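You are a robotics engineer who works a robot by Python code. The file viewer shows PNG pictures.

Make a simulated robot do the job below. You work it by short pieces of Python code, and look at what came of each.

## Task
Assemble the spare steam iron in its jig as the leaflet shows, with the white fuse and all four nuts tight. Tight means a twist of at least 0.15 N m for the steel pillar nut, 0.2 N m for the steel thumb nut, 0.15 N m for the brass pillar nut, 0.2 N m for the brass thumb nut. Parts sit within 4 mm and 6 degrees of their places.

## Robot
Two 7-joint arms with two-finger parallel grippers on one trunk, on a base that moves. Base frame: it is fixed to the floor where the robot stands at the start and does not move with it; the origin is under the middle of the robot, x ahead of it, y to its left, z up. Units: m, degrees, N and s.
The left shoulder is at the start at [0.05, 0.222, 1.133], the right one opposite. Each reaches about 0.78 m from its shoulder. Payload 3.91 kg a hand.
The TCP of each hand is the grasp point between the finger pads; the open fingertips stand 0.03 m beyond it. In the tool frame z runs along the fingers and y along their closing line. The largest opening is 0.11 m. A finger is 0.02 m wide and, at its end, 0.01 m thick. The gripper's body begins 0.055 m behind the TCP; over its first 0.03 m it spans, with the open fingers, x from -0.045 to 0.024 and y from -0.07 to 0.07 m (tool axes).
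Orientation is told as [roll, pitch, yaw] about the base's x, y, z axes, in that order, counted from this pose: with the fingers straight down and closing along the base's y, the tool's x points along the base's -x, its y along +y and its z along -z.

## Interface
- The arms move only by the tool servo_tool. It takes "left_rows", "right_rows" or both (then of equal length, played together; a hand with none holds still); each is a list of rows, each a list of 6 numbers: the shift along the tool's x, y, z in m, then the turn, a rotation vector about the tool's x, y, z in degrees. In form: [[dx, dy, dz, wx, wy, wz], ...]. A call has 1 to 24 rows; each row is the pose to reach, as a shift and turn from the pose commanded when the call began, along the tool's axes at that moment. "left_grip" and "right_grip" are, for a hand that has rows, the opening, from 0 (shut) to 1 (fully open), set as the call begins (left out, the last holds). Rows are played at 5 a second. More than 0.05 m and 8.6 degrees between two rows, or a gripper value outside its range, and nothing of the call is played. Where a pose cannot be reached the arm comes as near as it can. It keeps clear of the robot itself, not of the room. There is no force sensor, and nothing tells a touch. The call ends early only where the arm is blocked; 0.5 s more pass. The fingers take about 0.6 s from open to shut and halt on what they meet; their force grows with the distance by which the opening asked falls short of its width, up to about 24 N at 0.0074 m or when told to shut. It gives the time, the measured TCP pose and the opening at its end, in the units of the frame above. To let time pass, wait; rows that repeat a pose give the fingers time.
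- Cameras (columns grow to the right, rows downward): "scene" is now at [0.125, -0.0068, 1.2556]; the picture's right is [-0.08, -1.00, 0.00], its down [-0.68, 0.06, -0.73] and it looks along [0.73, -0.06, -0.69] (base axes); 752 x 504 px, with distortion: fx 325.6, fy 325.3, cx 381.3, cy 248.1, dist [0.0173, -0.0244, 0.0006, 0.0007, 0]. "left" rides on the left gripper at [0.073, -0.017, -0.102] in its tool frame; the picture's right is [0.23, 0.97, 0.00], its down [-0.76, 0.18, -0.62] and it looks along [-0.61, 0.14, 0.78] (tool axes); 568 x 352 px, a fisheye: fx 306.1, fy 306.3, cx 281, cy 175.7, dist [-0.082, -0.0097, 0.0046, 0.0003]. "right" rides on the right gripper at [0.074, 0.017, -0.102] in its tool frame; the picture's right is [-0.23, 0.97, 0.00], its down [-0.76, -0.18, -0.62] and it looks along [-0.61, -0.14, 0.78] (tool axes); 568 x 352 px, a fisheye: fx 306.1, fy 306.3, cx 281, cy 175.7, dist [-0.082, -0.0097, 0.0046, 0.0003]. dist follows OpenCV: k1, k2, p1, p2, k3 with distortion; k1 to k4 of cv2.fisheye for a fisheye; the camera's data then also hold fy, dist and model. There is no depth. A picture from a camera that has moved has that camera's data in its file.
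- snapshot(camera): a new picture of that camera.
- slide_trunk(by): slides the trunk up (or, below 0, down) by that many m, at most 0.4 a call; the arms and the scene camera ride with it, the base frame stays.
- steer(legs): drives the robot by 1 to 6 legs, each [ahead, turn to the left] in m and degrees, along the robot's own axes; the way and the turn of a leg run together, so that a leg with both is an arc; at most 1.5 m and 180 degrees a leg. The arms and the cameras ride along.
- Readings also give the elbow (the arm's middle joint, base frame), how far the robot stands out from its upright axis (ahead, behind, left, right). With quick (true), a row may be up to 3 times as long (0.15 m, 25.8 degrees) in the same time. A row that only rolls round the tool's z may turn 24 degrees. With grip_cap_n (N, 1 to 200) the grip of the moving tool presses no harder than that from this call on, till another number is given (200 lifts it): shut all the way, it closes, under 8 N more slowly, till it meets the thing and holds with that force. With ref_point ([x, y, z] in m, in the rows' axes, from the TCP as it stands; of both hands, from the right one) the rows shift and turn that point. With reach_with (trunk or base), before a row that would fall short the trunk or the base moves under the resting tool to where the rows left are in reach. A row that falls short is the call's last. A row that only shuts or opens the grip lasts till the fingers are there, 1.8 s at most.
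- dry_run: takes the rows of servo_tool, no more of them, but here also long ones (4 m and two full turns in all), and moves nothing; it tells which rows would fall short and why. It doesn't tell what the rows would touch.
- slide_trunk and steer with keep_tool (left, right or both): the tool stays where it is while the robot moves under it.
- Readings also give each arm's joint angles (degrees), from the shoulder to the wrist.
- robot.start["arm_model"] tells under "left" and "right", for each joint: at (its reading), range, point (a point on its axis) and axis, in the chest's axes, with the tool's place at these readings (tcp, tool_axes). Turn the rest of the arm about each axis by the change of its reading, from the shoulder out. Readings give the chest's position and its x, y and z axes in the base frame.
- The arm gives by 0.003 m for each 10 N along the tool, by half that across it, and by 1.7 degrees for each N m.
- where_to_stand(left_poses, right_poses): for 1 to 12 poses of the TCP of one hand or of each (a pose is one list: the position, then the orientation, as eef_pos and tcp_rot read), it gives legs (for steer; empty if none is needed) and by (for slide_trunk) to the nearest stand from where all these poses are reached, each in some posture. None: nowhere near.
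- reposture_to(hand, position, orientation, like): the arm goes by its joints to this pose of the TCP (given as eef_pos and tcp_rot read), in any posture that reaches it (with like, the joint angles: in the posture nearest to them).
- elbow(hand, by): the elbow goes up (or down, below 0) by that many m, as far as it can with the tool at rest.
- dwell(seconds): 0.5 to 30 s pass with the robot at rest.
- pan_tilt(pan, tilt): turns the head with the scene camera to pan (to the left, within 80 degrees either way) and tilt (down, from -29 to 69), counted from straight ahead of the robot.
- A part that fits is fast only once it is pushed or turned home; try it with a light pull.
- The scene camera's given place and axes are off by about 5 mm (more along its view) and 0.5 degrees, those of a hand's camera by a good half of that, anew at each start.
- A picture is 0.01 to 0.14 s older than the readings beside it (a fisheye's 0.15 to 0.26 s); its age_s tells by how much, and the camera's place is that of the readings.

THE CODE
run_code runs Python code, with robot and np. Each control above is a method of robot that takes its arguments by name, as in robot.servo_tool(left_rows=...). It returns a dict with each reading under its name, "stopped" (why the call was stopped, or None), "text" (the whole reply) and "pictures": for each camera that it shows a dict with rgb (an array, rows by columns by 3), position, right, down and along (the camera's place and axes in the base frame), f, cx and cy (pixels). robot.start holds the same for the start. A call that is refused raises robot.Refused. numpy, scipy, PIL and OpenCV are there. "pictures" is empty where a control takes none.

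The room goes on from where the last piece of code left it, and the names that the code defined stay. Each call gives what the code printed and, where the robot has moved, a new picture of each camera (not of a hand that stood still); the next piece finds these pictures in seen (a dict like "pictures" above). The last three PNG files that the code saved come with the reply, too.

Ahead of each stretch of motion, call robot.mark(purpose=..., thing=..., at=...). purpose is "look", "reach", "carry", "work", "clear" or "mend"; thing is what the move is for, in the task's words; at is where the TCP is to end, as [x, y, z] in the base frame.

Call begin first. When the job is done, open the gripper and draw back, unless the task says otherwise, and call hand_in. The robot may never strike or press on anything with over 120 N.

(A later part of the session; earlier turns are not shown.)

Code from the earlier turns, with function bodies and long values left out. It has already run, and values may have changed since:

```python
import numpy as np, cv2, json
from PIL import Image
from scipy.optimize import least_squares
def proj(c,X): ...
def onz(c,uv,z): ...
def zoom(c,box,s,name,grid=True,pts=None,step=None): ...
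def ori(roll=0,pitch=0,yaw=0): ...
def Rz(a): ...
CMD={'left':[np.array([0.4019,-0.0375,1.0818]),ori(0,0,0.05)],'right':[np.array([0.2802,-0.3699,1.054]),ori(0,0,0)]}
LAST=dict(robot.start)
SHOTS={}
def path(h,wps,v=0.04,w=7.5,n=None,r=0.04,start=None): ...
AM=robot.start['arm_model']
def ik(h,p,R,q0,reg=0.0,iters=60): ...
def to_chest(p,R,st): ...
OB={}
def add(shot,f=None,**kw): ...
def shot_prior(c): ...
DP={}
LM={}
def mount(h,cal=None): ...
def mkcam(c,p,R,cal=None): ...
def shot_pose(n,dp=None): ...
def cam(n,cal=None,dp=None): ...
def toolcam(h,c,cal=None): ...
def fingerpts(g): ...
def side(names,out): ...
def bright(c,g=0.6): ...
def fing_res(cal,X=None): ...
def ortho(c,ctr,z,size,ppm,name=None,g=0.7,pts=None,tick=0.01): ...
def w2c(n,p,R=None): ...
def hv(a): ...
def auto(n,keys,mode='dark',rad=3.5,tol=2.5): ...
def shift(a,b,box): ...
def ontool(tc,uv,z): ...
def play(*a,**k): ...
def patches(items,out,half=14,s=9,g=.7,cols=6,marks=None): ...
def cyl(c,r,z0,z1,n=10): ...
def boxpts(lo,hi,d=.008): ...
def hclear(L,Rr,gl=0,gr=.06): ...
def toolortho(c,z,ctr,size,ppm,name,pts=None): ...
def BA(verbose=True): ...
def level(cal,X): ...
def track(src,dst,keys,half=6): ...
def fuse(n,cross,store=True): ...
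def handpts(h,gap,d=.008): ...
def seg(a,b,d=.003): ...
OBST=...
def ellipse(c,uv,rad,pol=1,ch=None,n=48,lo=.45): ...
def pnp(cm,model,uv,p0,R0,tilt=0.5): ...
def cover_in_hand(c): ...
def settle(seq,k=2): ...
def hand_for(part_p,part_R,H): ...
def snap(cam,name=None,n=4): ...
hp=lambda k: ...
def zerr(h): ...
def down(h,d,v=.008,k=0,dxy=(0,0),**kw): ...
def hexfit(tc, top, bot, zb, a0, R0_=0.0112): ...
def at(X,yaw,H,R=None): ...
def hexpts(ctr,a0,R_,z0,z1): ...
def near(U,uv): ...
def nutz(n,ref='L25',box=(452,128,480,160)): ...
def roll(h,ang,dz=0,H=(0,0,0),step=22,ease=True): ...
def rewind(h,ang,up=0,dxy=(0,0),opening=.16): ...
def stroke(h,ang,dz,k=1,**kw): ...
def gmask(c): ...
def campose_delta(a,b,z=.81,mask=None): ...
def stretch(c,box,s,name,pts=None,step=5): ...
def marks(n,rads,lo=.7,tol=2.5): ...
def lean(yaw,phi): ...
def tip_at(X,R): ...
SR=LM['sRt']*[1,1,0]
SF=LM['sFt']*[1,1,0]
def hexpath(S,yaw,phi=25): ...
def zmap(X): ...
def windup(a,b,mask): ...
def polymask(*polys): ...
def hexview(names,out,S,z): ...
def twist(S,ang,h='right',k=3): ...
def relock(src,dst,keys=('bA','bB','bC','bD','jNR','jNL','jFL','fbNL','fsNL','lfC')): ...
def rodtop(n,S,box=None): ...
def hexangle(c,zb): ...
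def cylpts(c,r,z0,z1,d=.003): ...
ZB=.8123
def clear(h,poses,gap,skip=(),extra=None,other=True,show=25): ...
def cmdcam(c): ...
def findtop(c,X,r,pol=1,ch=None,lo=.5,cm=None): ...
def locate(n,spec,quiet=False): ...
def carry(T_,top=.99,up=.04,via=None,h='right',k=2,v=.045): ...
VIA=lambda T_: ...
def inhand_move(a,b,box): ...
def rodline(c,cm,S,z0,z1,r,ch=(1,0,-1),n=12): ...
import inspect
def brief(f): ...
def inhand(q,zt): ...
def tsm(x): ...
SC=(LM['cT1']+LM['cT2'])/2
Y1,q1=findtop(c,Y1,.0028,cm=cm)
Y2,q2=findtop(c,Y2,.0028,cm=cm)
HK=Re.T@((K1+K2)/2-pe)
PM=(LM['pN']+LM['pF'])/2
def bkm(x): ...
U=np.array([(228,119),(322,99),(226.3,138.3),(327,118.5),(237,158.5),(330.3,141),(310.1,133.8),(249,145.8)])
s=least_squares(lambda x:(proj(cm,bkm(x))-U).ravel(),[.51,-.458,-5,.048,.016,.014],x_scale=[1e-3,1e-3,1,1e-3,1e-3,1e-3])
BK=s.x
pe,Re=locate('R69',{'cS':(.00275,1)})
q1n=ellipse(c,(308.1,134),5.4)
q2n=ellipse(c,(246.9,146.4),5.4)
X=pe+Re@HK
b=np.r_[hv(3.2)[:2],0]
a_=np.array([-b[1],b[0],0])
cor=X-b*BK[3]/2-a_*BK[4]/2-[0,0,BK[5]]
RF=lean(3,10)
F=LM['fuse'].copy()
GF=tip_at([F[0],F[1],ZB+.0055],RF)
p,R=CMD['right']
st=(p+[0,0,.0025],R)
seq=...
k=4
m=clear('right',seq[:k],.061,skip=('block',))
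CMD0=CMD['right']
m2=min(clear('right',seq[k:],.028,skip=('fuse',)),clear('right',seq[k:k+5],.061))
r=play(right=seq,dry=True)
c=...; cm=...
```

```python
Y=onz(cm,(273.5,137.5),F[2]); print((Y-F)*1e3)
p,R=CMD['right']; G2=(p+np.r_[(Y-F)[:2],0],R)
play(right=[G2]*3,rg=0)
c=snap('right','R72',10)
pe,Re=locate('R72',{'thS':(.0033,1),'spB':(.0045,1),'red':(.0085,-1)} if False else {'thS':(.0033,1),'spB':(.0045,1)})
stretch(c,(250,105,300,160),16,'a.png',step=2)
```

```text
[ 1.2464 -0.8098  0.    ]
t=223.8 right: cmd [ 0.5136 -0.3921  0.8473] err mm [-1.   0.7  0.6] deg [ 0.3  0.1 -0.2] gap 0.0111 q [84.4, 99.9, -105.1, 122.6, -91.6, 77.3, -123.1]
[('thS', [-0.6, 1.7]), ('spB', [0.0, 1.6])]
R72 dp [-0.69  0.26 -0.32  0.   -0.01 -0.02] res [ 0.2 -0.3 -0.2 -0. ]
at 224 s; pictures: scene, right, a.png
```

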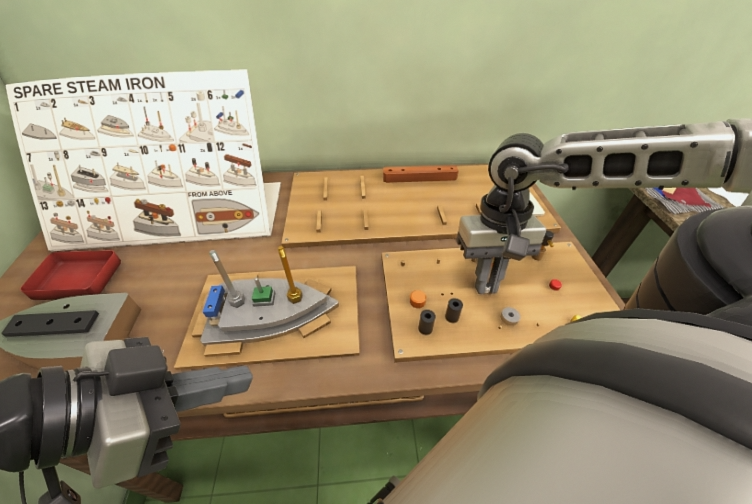

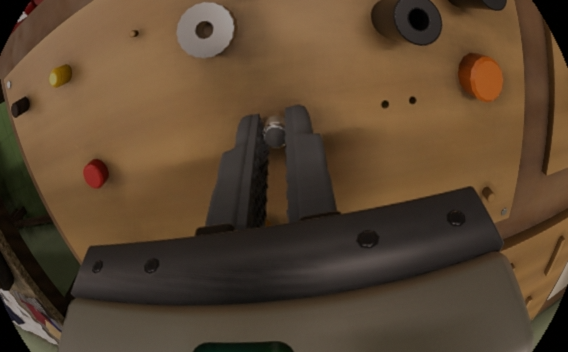

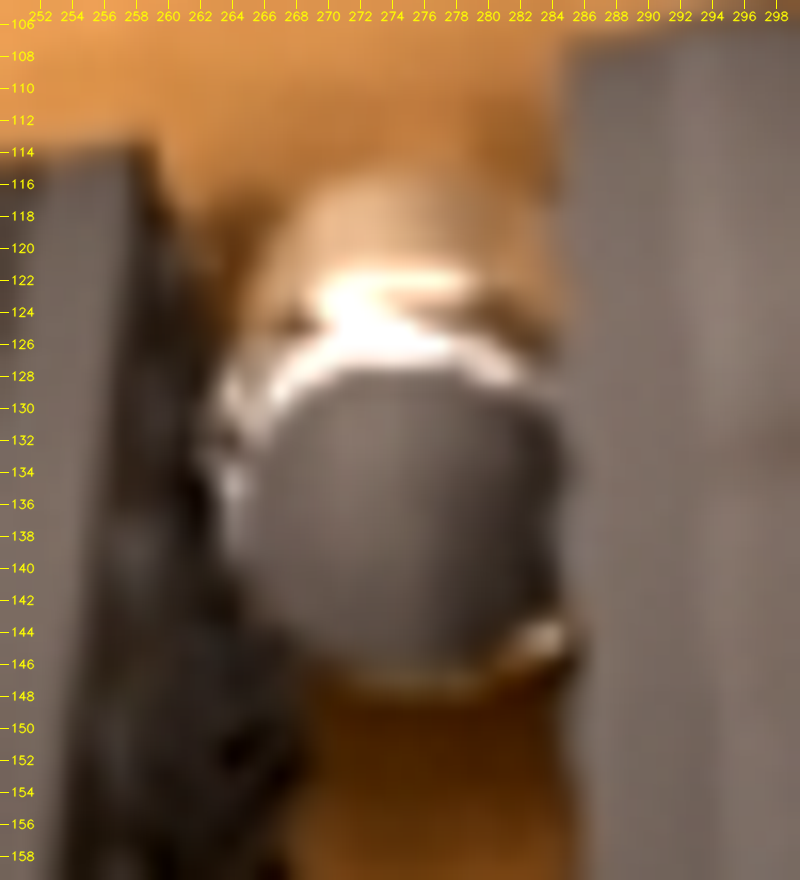

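```python
OBST.pop('fuse',None)
Yt=onz(cam('R72'),(274.8,137.0),F[2]); HF=Re.T@(np.r_[Yt[:2],ZB]-pe); print(Yt,HF*1e3)
T_=at(LM['cU']+[0,0,.013],0,HF,RF)
p,R=CMD['right']
ex=boxpts(HF+[-.006,-.006,-.016],HF+[.006,.006,.009],.004)
seq=[(p+[0,0,z],R) for z in(.003,.012)]
seq+=settle(path('right',[(p+[0,0,.06],R),([.55,-.22,.975],R),([.555,-.06,.975],R),(np.r_[T_[0][:2]+[.008,0],.94],R),(T_[0]+[0,0,.015],R),T_],v=.042,r=.03,start=seq[-1]),3)
m=clear('right',seq,.012,extra=ex); r=play(right=seq,dry=True); print(T_[0])
m2=clear('right',[T_,(T_[0]-[0,0,.015],RF)],.02) if False else None
CMD0=CMD['right']; CMD['right']=list(T_); clear('right',[(T_[0]-[0,0,.015],RF)],.02); CMD['right']=CMD0
if m>=5 and 'every row' in r['text']:
    robot.mark(purpose='carry',thing='white fuse',at=(T_[0]-[0,0,.013]).tolist())
    play(right=seq)
    c=snap('right','R73',8); 
    stretch(c,(180,10,380,180),5,'a.png',pts=proj(cam('R73'),[LM[k] for k in ('cU','cS')]))
```

```text
[ 0.5083 -0.3919  0.8284] [-1.9879 -0.2642 35.136 ]
clearance mm,row {'pillarS': (14, 15), 'pillarB': (14, 15), 'tstat': (5, 15)}
19 rows; every row is in reach
[ 0.5147 -0.034   0.8836]
clearance mm,row {'pillarS': (14, 0), 'pillarB': (14, 0), 'tstat': (5, 0)}
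t=227.7 right: cmd [ 0.5147 -0.034   0.8836] err mm [0.7 0.3 1.5] deg [-0.   0.2 -0.2] gap 0.0111 q [84.8, 31.6, -94.0, 85.0, -83.6, 83.1, -92.4]
at 228 s; pictures: scene, right, a.png
```

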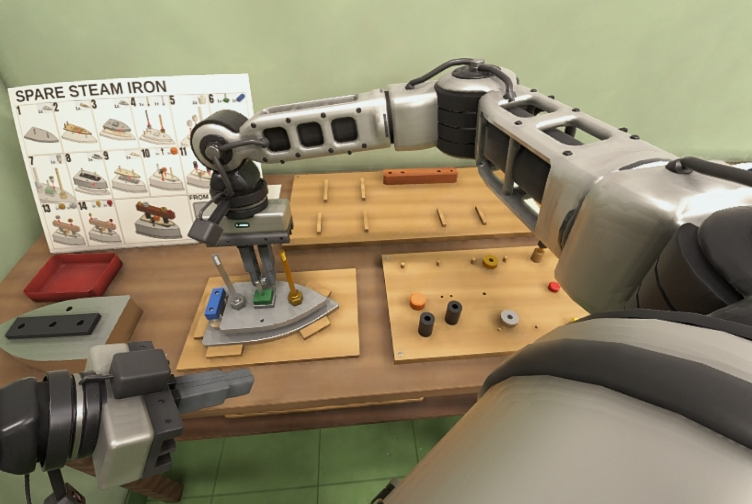

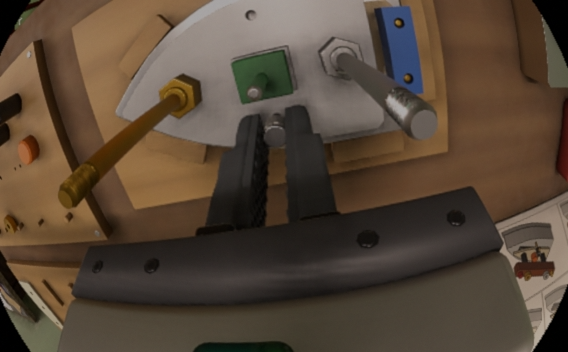

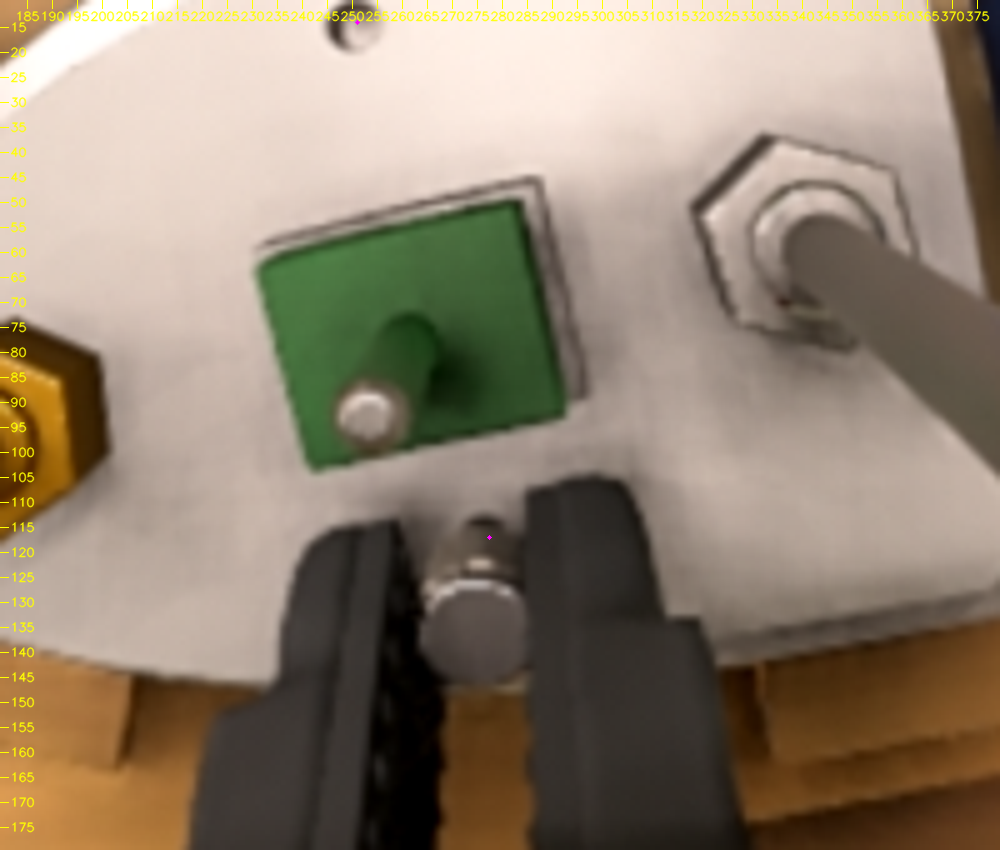

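```python
c=SHOTS['R73']
OB[('R73','cS')]=ellipse(c,(250.7,14.8),5,lo=.7); 
for k in('pN','pF'):
    p_=proj(cam('R73'),LM[k]); q=ellipse(c,p_,5.2,pol=1,ch=(0,0,1),lo=.7); print(k,p_,q); OB[('R73',k)]=q
pe,Re=fuse('R73',[])
cm=cam('R73'); X=pe+Re@HF; print('fuse base - hole',(X-LM['cU'])*1e3)
an=np.linspace(0,2*np.pi,16,endpoint=False); ring=lambda C,r:C+np.c_[np.cos(an),np.sin(an),0*an]*r
stretch(c,(258,104,296,152),18,'a.png',pts=proj(cm,ring(LM['cU'],.00275)),step=2)
patches([('R73',LM['cS']),('R73',LM['pN']),('R73',LM['pF']),('R73',np.r_[SR[:2],.9455]),('R73',np.r_[SF[:2],.9455]),('R73',np.r_[SC[:2],.888])],'b.png',half=20,s=7,cols=3)
```

```text
pN [397.8683  21.7341] [398.6184  22.5492]
pF [407.2514  76.9648] [407.8192  78.146 ]
R73 dp [-0.46  0.06 -0.7  -0.01 -0.01 -0.  ] res [ 0.7 -0.2 -0.5  0.1 -0.2 -0.2]
fuse base - hole [-0.2454  0.1625 12.8845]
at 228 s; pictures: a.png, b.png
```

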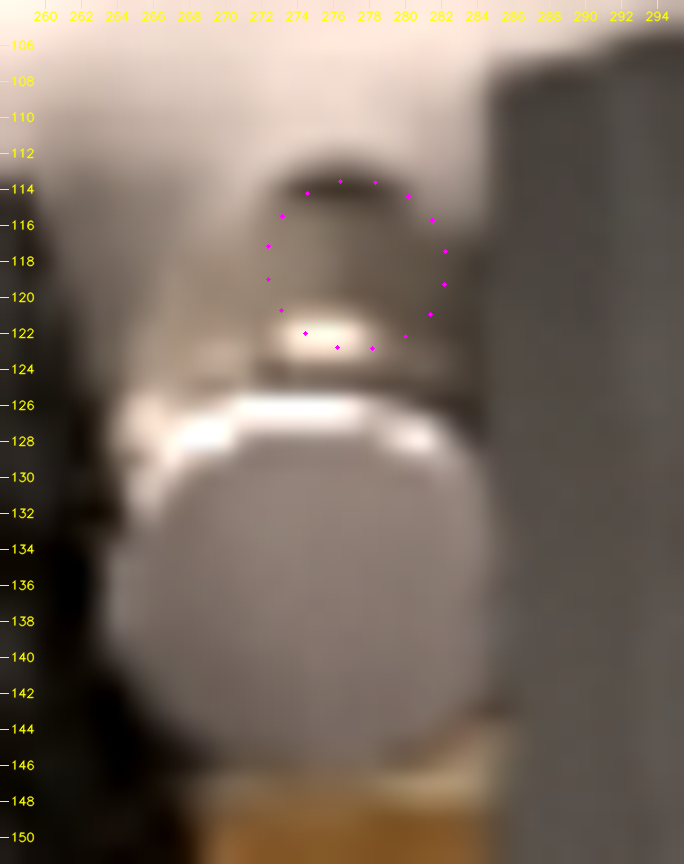

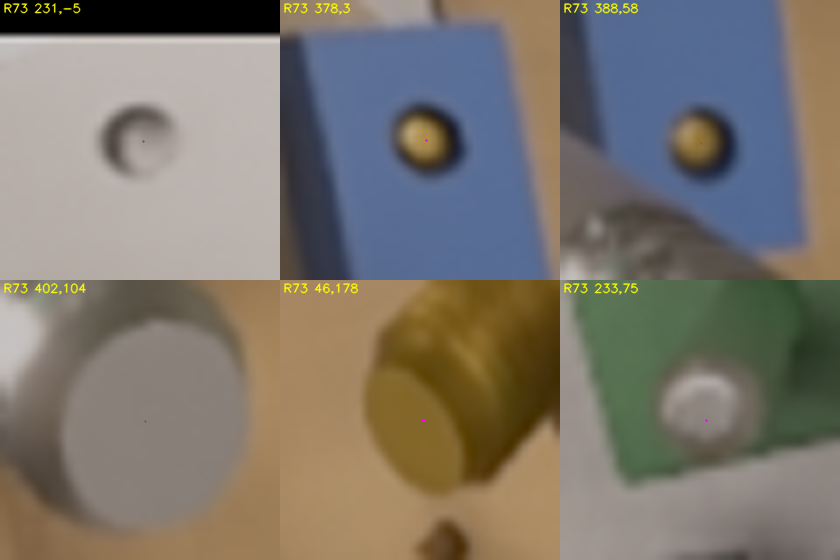

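```python
down('right',.0095,v=.004,k=1,dxy=(-.0001,-.0005)); print('zerr',zerr('right'))
if zerr('right')<2.3:
    down('right',.0062,v=.004,k=2); print('zerr',zerr('right'))
c=snap('right','R74',8); DP['R74']=DP['R73'].copy()
for k in('pN','pF'):
    p_=proj(cam('R74'),LM[k]); print(k,p_)
HP=[2]*3+[.2]*3
OB[('R74','cS')]=ellipse(c,proj(cam('R74'),LM['cS']),5.5,lo=.7)
for k in('pN','pF'): OB[('R74',k)]=ellipse(c,proj(cam('R74'),LM[k]),5.6,pol=1,ch=(0,0,1),lo=.7)
pe,Re=fuse('R74',[]); HP=[.7]*3+[.15]*3
print('fuse base - hole',(pe+Re@HF-LM['cU'])*1e3)
stretch(c,(230,80,330,160),9,'a.png')
c=snap('left','L74',8); stretch(c,(400,110,460,175),13,'b.png')
```

```text
t=228.8 right: cmd [ 0.5146 -0.0345  0.8741] err mm [ 1.  -0.5  2.4] deg [-0.   0.  -0.2] gap 0.0111 q [84.0, 31.5, -94.4, 84.8, -84.4, 82.3, -92.5]
zerr 2.3523010047528103
pN [406.1849  22.8117]
pF [415.5468  81.4765]
R74 dp [-0.05  0.24  0.45  0.01  0.   -0.03] res [ 0.  -0.2 -0.2  0.1  0.2  0.1]
fuse base - hole [ 0.2472 -0.4659  4.8878]
at 229 s; pictures: scene, right, a.png, b.png
```

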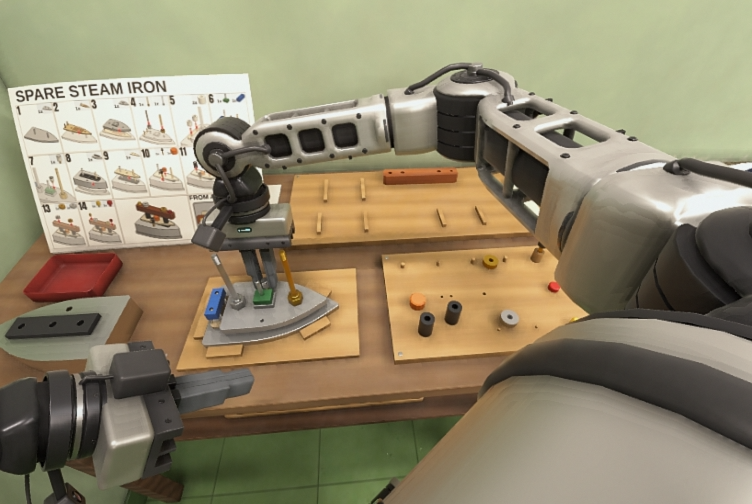

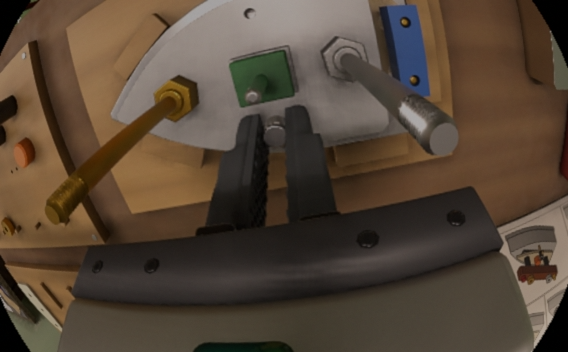

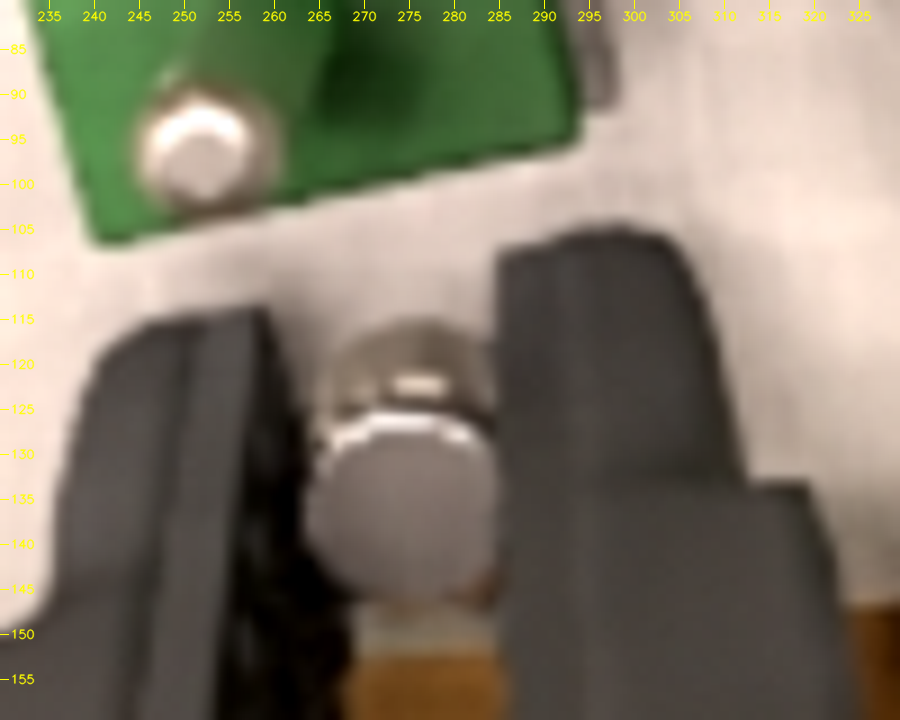

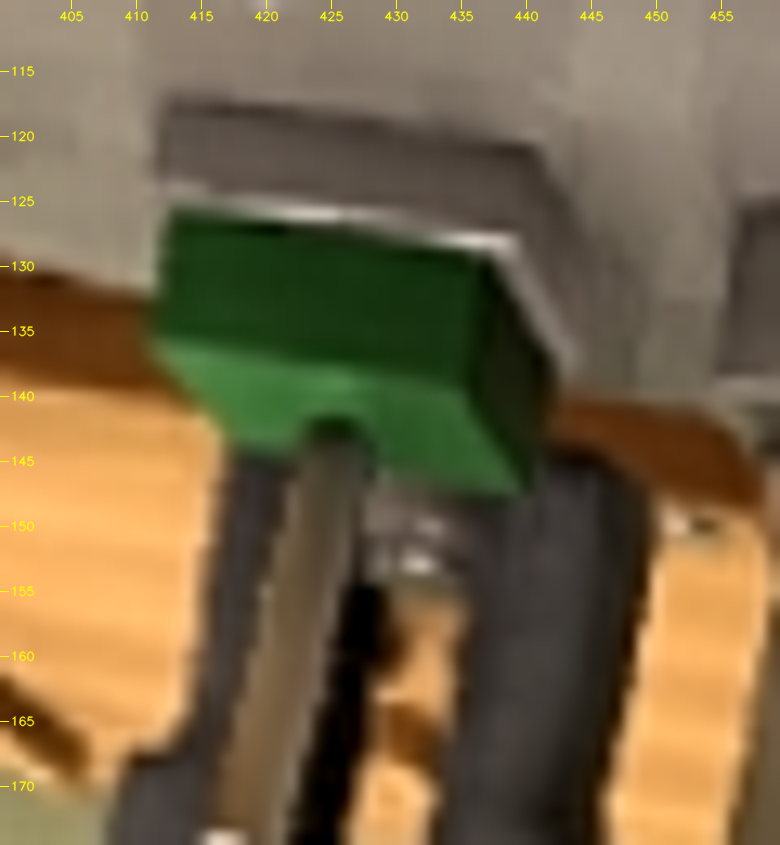

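```python
def fitF(n,prev):
    global HP
    c=snap('right',n,8); DP[n]=DP[prev].copy(); HP=[2]*3+[.2]*3
    OB[(n,'cS')]=ellipse(c,proj(cam(n),LM['cS']),5.5,lo=.7)
    for k in('pN','pF'): OB[(n,k)]=ellipse(c,proj(cam(n),LM[k]),5.6,pol=1,ch=(0,0,1),lo=.7)
    pe,Re=fuse(n,[]); HP=[.7]*3+[.15]*3
    print('fuse base - hole',(pe+Re@HF-LM['cU'])*1e3); return c
down('right',.0025,v=.004,k=2,dxy=(-.0002,0)); print('zerr',zerr('right'))
c=fitF('R75','R74'); stretch(c,(230,80,330,160),9,'a.png')
```

```text
t=229.7 right: cmd [ 0.5144 -0.0345  0.8716] err mm [1.3 0.2 3.1] deg [-0.   0.  -0.2] gap 0.0111 q [83.8, 31.5, -94.4, 84.7, -84.5, 82.2, -92.6]
zerr 3.0523010047528443
R75 dp [ 0.04 -0.07  0.95  0.01  0.01 -0.05] res [-0.1 -0.3 -0.1  0.1  0.1  0.2]
fuse base - hole [ 0.2573 -0.4959  3.1763]
at 230 s; pictures: scene, a.png
```

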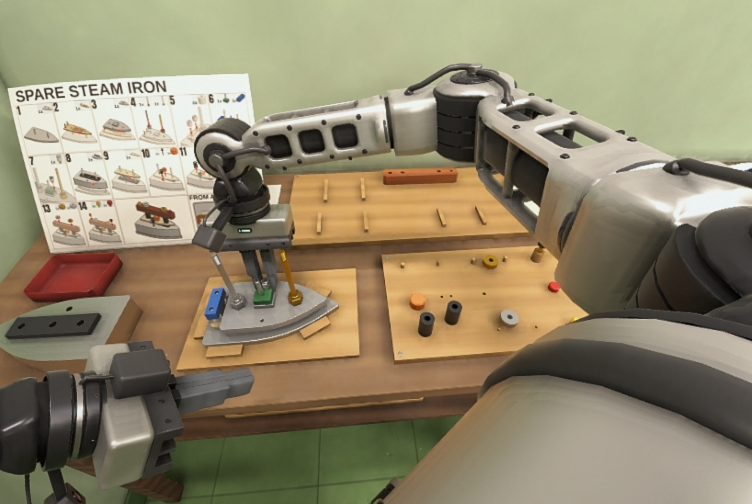

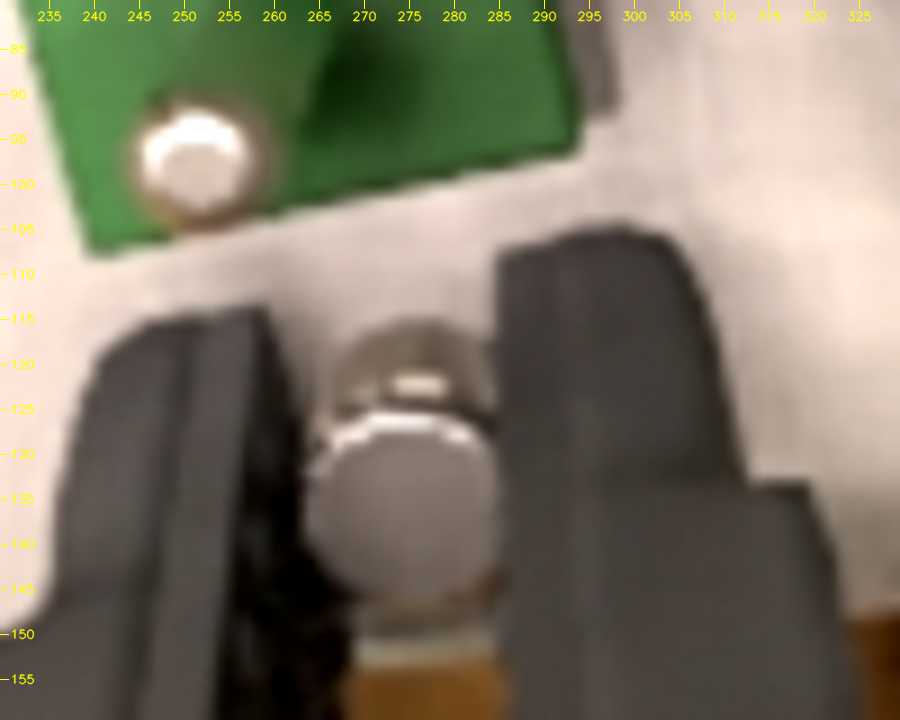

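```python
robot.mark(purpose='work',thing='white fuse',at=(CMD['right'][0]-[0,0,.0052]).tolist())
down('right',.0052,v=.004,k=2); print('zerr',zerr('right'))
c=fitF('R76','R75'); stretch(c,(230,80,330,160),9,'a.png')
c=snap('left','L76',8); stretch(c,(400,110,460,175),13,'b.png',pts=proj(cam('L69'),[LM['cU']+[0,0,.0161]]))
```

```text
t=230.8 right: cmd [ 0.5144 -0.0345  0.8664] err mm [ 1.8 -0.2  3.2] deg [-0.   0.  -0.2] gap 0.0111 q [83.3, 31.4, -94.6, 84.4, -84.8, 81.7, -92.8]
zerr 3.1523010047528333
R76 dp [-0.18  0.02  1.77  0.01  0.02 -0.05] res [-0.1 -0.3 -0.1  0.1  0.2  0.2]
fuse base - hole [ 0.228  -0.5529 -1.1689]
at 231 s; pictures: scene, right, a.png, b.png
```

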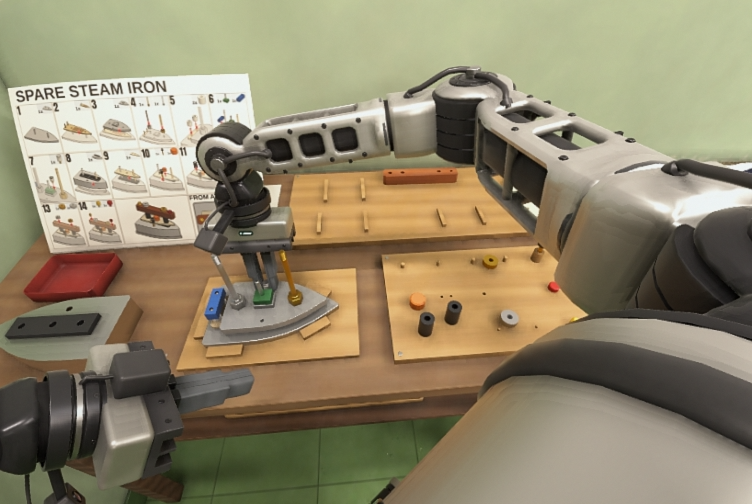

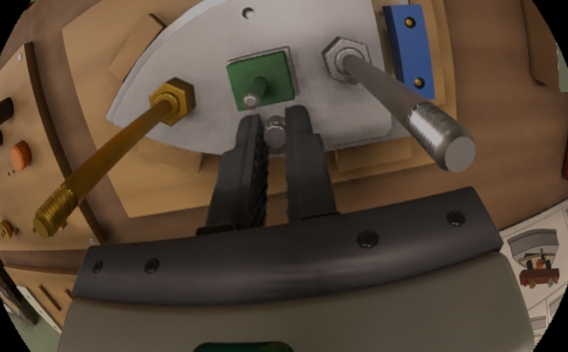

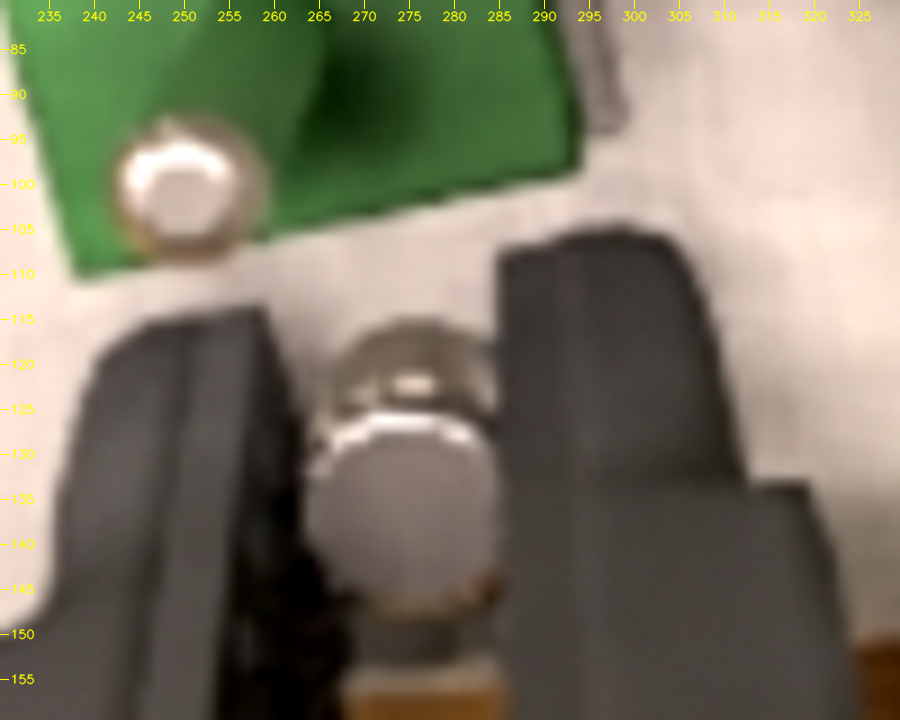

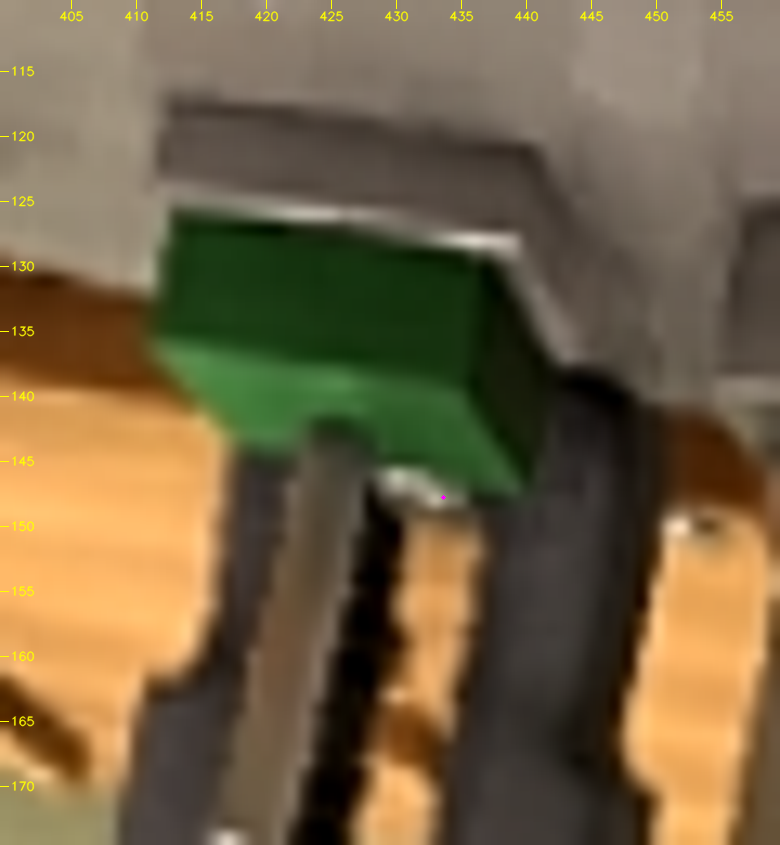

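```python
down('right',.002,v=.004,k=1); print('zerr',zerr('right'))
c=fitF('R77','R76')
for k in SHOTS:
    c=SHOTS[k]
    try:
        cm=cam(k); u=proj(cm,LM['shM'])
        if 0<u[0]<c['rgb'].shape[1] and 0<u[1]<c['rgb'].shape[0]*(.68 if c['cam']!='scene' else 1) and (LM['shM']-cm['position'])@cm['along']>0: print(k,np.round(cm['position'],3),np.round(u),round(np.linalg.norm(LM['shM']-cm['position']),2))
    except Exception as e: print(k,'err',e)
```

```text
t=231.5 right: cmd [ 0.5144 -0.0345  0.8644] err mm [ 1.8 -0.3  5. ] deg [ 0.4  0.  -0.1] gap 0.0111 q [83.3, 31.5, -94.6, 84.6, -84.9, 81.5, -92.8]
zerr 4.952301004752746
R77 dp [-0.09  0.01  1.82  0.02  0.02 -0.07] res [-0.1 -0.4 -0.1  0.1  0.1  0.3]
fuse base - hole [ 0.3079 -0.4656 -2.3946]
S1 [ 0.121 -0.005  1.259] [191. 306.] 0.58
Sdown [ 0.095 -0.003  1.229] [181. 131.] 0.58
S3 [ 0.164 -0.164  1.256] [201. 249.] 0.65
R3 [ 0.477 -0.232  1.156] [482. 209.] 0.58
S4 [ 0.164 -0.164  1.257] [201. 250.] 0.65
S0 [ 0.121 -0.005  1.258] [191. 306.] 0.58
L0 [ 0.326 -0.057  1.19 ] [464. 131.] 0.48
S5 [ 0.164 -0.164  1.257] [201. 250.] 0.65
S7 [ 0.164 -0.164  1.257] [201. 250.] 0.65
S10 [ 0.164 -0.164  1.253] [200. 248.] 0.65
S14 [ 0.164 -0.164  1.257] [201. 250.] 0.65
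S19 [ 0.164 -0.164  1.255] [201. 249.] 0.65
S20 [ 0.179 -0.202  1.256] [ 51. 324.] 0.67
S36 [ 0.18  -0.202  1.256] [ 51. 324.] 0.67
at 232 s; pictures: scene
```

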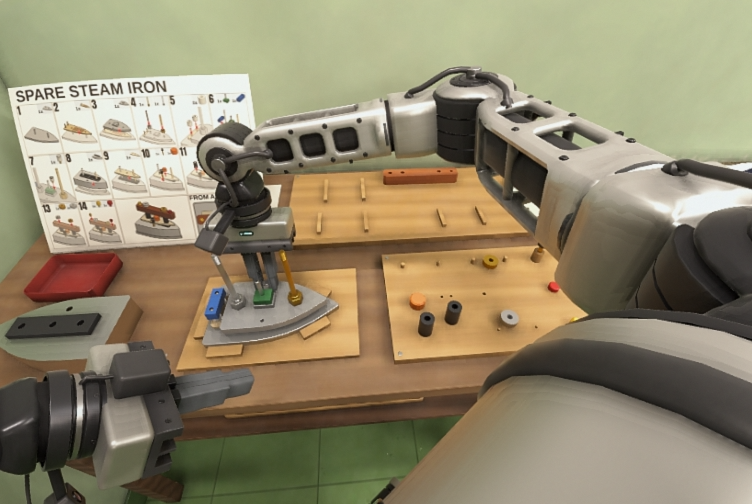

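```python
c=snap('left','L77',12); print('finger shift px',shift(SHOTS['L76'],c,(405,150,455,178)),'bg',shift(SHOTS['L76'],c,(405,112,440,135)))
stretch(c,(420,135,445,160),25,'a.png',step=2); stretch(SHOTS['L76'],(420,135,445,160),25,'b.png',step=2); side(['b.png','a.png'],'c.png')
ims=[]
for n in('L0','S1','S3','R3'):
    cm=cam(n); u=proj(cm,LM['shM']).astype(int); hw=55 if n[0]!='S' else 75
    zoom(bright(cm,.75),(max(u[0]-hw,0),max(u[1]-hw,0),u[0]+hw,u[1]+hw),600//(2*hw),n+'.png',grid=False); ims.append(np.array(Image.open(n+'.png').resize((600,600))))
Image.fromarray(np.vstack([np.hstack(ims[:2]),np.hstack(ims[2:])])).save('d.png'); Image.open('c.png').save('e.png')
```

```text
finger shift px [-0.0864 -0.4629] bg [ 0.0263 -0.1062]
at 232 s; pictures: R3.png, d.png, e.png
```

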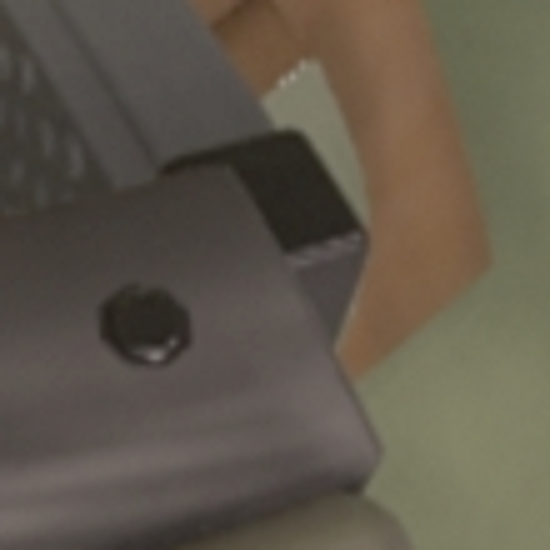

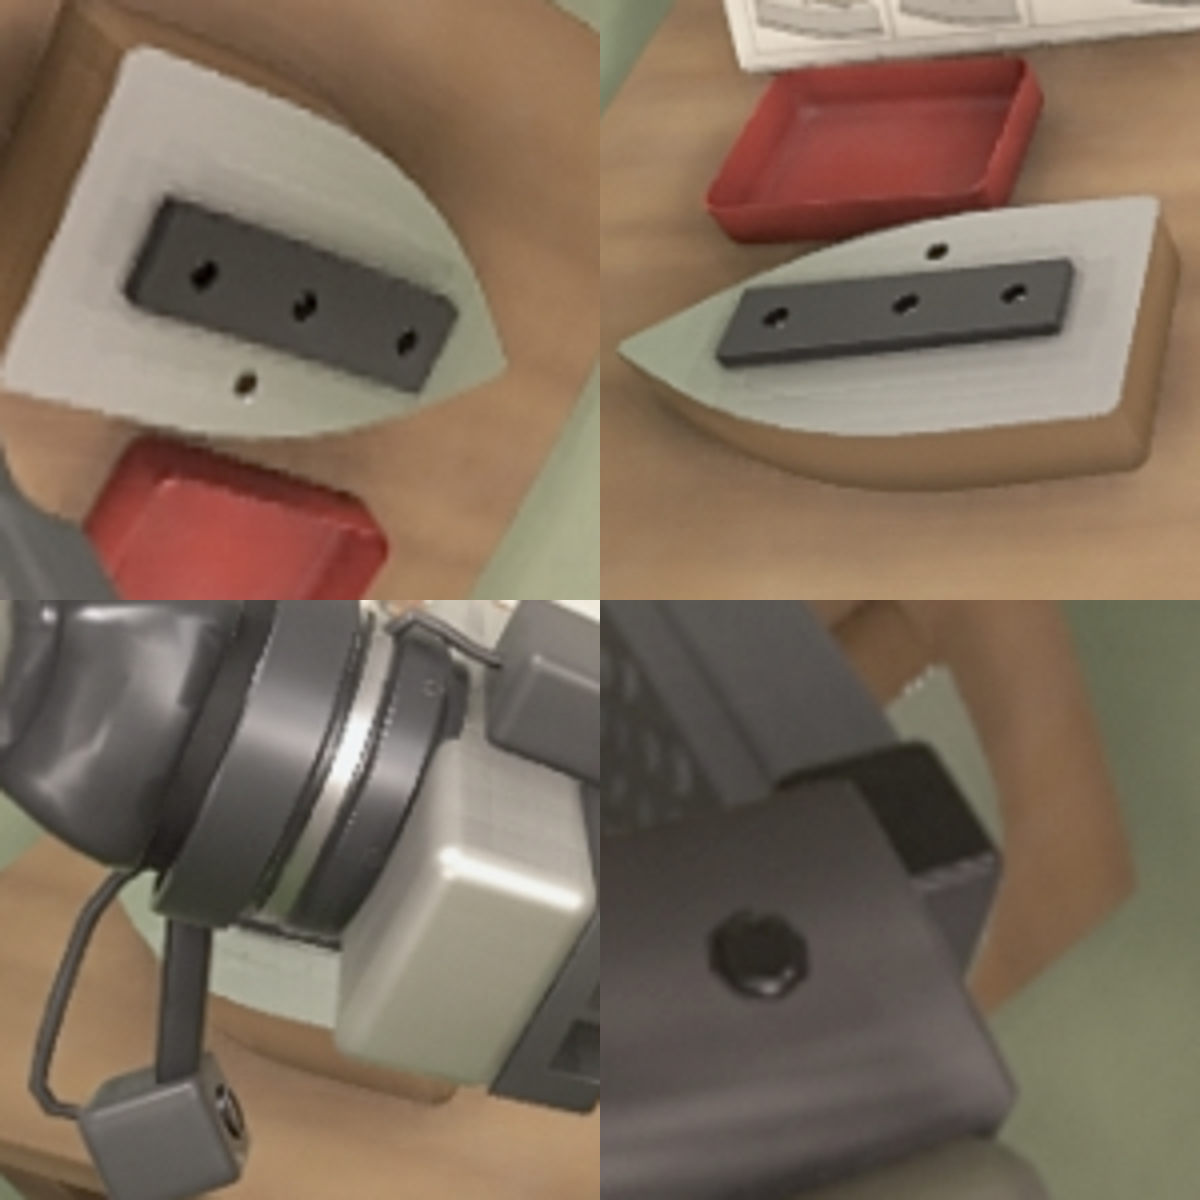

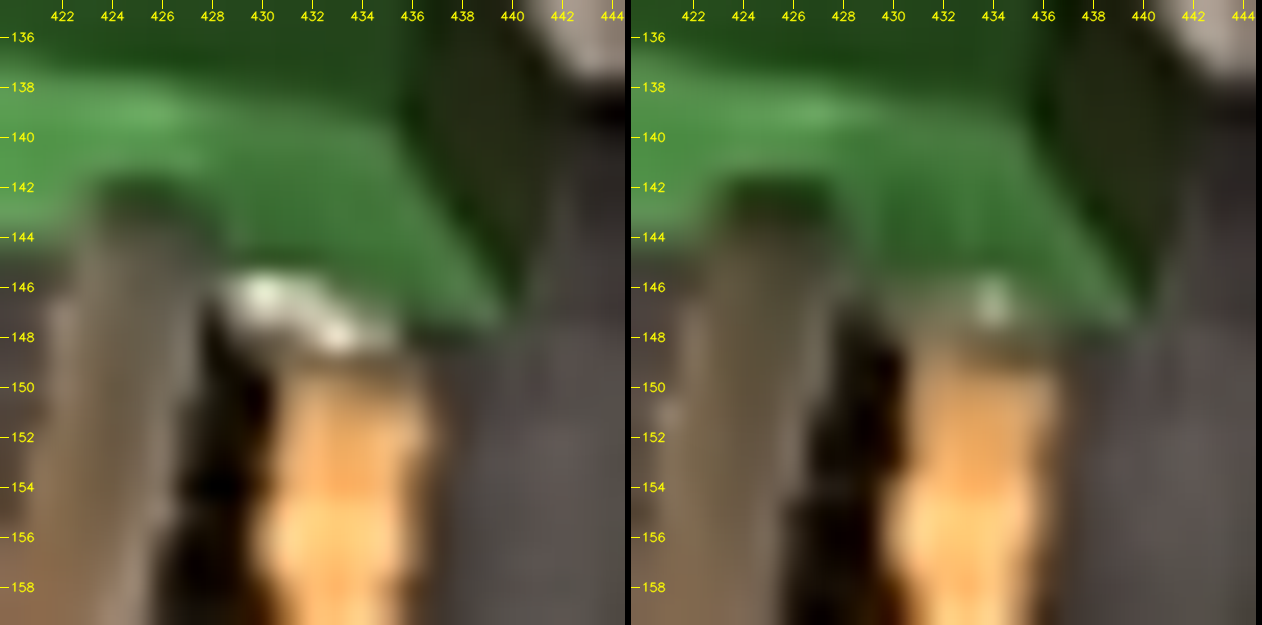

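```python
print(LAST['left_joint angles'],LAST['left_elbow'] if 'left_elbow' in LAST else [k for k in LAST])
print([(j['range']) for j in AM['left']['joints']] if 'joints' in AM['left'] else AM['left'].keys())
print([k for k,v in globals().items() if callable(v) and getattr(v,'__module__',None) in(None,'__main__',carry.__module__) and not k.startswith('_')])
a=ortho(cam('S1'),(.445,.26),.8404,(.16,.26),4000,'a.png',pts=[LM[k] for k in('shS',)])
a=ortho(cam('L0'),(.445,.26),.8404,(.16,.26),4000,'b.png',pts=[LM[k] for k in('shS',)])
```

```text
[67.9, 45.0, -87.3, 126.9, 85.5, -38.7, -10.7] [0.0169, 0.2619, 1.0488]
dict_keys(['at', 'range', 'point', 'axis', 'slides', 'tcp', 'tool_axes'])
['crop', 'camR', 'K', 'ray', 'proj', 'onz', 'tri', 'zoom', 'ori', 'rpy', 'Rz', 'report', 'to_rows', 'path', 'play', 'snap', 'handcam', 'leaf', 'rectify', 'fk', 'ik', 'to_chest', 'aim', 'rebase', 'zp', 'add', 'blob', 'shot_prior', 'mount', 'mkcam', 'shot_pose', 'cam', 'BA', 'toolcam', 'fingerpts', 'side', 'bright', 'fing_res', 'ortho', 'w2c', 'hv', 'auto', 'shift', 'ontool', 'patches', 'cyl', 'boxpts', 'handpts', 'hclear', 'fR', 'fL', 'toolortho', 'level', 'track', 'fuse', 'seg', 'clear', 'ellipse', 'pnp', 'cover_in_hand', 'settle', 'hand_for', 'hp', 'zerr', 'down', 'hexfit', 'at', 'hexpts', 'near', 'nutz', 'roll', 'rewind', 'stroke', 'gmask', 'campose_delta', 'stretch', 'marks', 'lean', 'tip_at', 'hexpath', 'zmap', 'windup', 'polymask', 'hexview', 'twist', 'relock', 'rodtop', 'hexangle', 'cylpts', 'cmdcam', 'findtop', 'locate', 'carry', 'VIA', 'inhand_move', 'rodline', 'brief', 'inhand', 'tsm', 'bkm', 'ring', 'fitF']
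at 232 s; pictures: a.png, b.png
```

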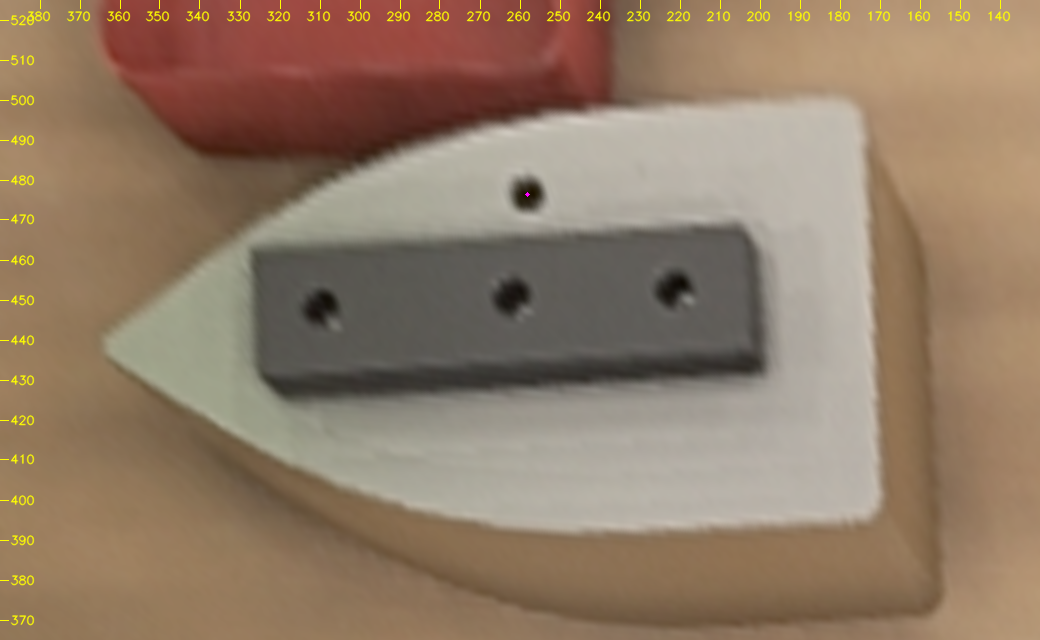

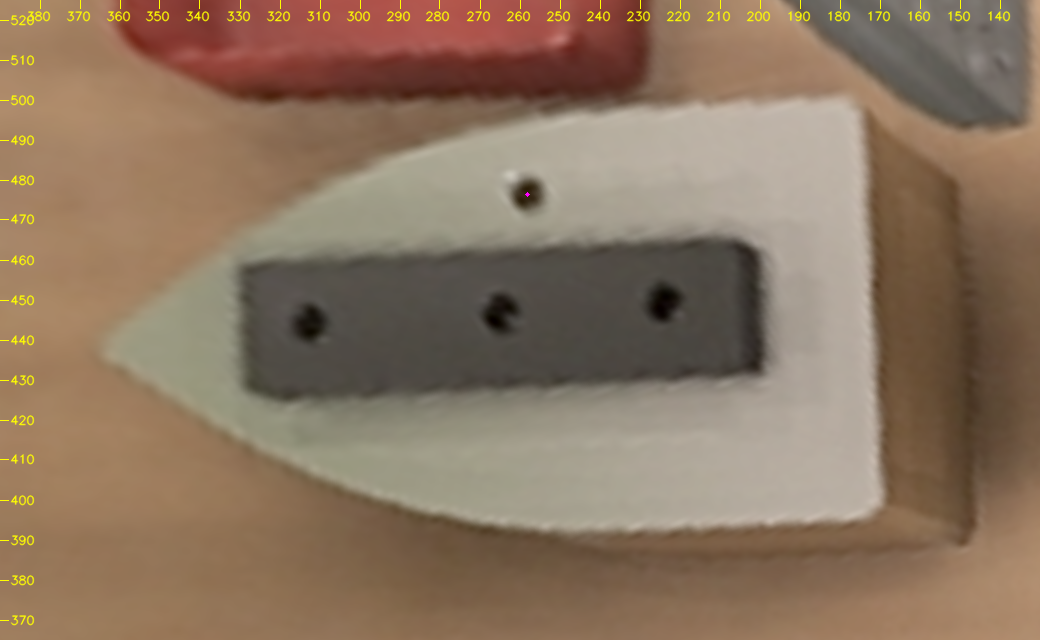

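```python
st4=(.0672,-.2243,37.86,1.1339)
q0=LAST['left_joint angles']
for yaw in(-87,93):
    for nm,X in(('pick',[.4436,.2564,.872]),('mid',[.45,.11,1.0]),('hover',[.4837,-.036,1.03]),('place',[.4837,-.036,.894])):
        q,e,pts=ik('left',*to_chest(X,ori(0,0,yaw),st4),[60,60,-87,100,85,-80,0],reg=.05,iters=150); print(yaw,nm,np.round(q),round(e,4),np.round(Rz(37.86)@pts[3]+[.0672,-.2243,1.1339],2))
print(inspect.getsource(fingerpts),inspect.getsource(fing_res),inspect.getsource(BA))
```

```text
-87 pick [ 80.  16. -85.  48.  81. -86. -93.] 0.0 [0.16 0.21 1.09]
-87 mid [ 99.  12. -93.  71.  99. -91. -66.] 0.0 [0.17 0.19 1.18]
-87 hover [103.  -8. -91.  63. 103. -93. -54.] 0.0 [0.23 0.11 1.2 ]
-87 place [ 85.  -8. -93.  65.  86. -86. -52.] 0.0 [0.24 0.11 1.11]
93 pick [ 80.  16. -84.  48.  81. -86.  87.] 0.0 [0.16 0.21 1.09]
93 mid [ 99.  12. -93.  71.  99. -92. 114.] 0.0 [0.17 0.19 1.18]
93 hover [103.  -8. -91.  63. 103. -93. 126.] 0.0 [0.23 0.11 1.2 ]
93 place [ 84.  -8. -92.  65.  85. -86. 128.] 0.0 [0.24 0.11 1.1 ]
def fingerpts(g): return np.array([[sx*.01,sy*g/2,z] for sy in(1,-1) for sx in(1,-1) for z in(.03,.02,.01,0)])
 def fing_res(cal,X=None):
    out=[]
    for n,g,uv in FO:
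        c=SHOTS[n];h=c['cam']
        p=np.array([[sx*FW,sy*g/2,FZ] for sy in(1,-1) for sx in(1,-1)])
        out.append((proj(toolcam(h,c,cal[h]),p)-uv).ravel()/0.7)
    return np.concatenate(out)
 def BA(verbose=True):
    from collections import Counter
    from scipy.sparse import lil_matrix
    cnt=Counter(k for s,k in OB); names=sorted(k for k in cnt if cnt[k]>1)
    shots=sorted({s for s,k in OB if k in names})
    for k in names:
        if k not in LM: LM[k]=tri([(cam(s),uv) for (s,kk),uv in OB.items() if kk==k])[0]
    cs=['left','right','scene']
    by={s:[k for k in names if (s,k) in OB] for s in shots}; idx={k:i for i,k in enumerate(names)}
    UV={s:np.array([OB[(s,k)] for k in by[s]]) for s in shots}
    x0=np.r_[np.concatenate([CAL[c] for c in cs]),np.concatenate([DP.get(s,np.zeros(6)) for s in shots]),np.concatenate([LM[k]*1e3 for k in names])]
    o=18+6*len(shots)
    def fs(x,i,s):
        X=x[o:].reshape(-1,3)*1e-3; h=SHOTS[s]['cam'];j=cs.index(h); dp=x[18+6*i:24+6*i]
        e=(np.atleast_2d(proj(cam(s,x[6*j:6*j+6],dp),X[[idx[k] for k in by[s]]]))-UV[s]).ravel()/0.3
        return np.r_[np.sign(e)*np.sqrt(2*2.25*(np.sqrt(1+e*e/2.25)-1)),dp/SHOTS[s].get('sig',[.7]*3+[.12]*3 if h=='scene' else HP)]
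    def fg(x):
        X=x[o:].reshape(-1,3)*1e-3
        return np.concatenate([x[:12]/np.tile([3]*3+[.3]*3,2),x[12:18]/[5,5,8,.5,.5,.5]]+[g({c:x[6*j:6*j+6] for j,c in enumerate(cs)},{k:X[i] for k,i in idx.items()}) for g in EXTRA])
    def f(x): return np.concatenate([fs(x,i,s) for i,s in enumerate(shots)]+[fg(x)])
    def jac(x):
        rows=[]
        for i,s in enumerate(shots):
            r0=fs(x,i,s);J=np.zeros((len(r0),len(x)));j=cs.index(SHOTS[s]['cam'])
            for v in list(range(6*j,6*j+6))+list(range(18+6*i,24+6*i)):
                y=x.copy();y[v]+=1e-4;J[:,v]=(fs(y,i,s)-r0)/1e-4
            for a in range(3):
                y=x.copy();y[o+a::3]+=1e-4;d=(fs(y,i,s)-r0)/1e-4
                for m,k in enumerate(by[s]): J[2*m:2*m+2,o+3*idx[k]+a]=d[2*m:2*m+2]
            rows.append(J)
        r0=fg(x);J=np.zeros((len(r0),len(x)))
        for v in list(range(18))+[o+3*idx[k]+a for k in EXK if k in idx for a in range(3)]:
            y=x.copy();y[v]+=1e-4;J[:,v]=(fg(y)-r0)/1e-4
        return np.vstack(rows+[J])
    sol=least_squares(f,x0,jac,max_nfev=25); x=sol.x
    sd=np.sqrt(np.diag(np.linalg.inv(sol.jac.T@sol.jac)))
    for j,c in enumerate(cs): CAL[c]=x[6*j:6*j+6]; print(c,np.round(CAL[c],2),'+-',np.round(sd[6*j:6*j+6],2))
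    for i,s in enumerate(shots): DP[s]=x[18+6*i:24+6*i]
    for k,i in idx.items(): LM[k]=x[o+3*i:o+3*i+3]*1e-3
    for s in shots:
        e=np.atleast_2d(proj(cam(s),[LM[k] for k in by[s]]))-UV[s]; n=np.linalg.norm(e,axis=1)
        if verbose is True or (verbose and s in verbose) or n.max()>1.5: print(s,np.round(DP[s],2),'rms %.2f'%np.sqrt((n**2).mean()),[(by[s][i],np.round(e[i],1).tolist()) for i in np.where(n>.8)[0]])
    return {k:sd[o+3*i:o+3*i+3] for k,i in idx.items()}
at 232 s; pictures: none, as the robot has not moved
```

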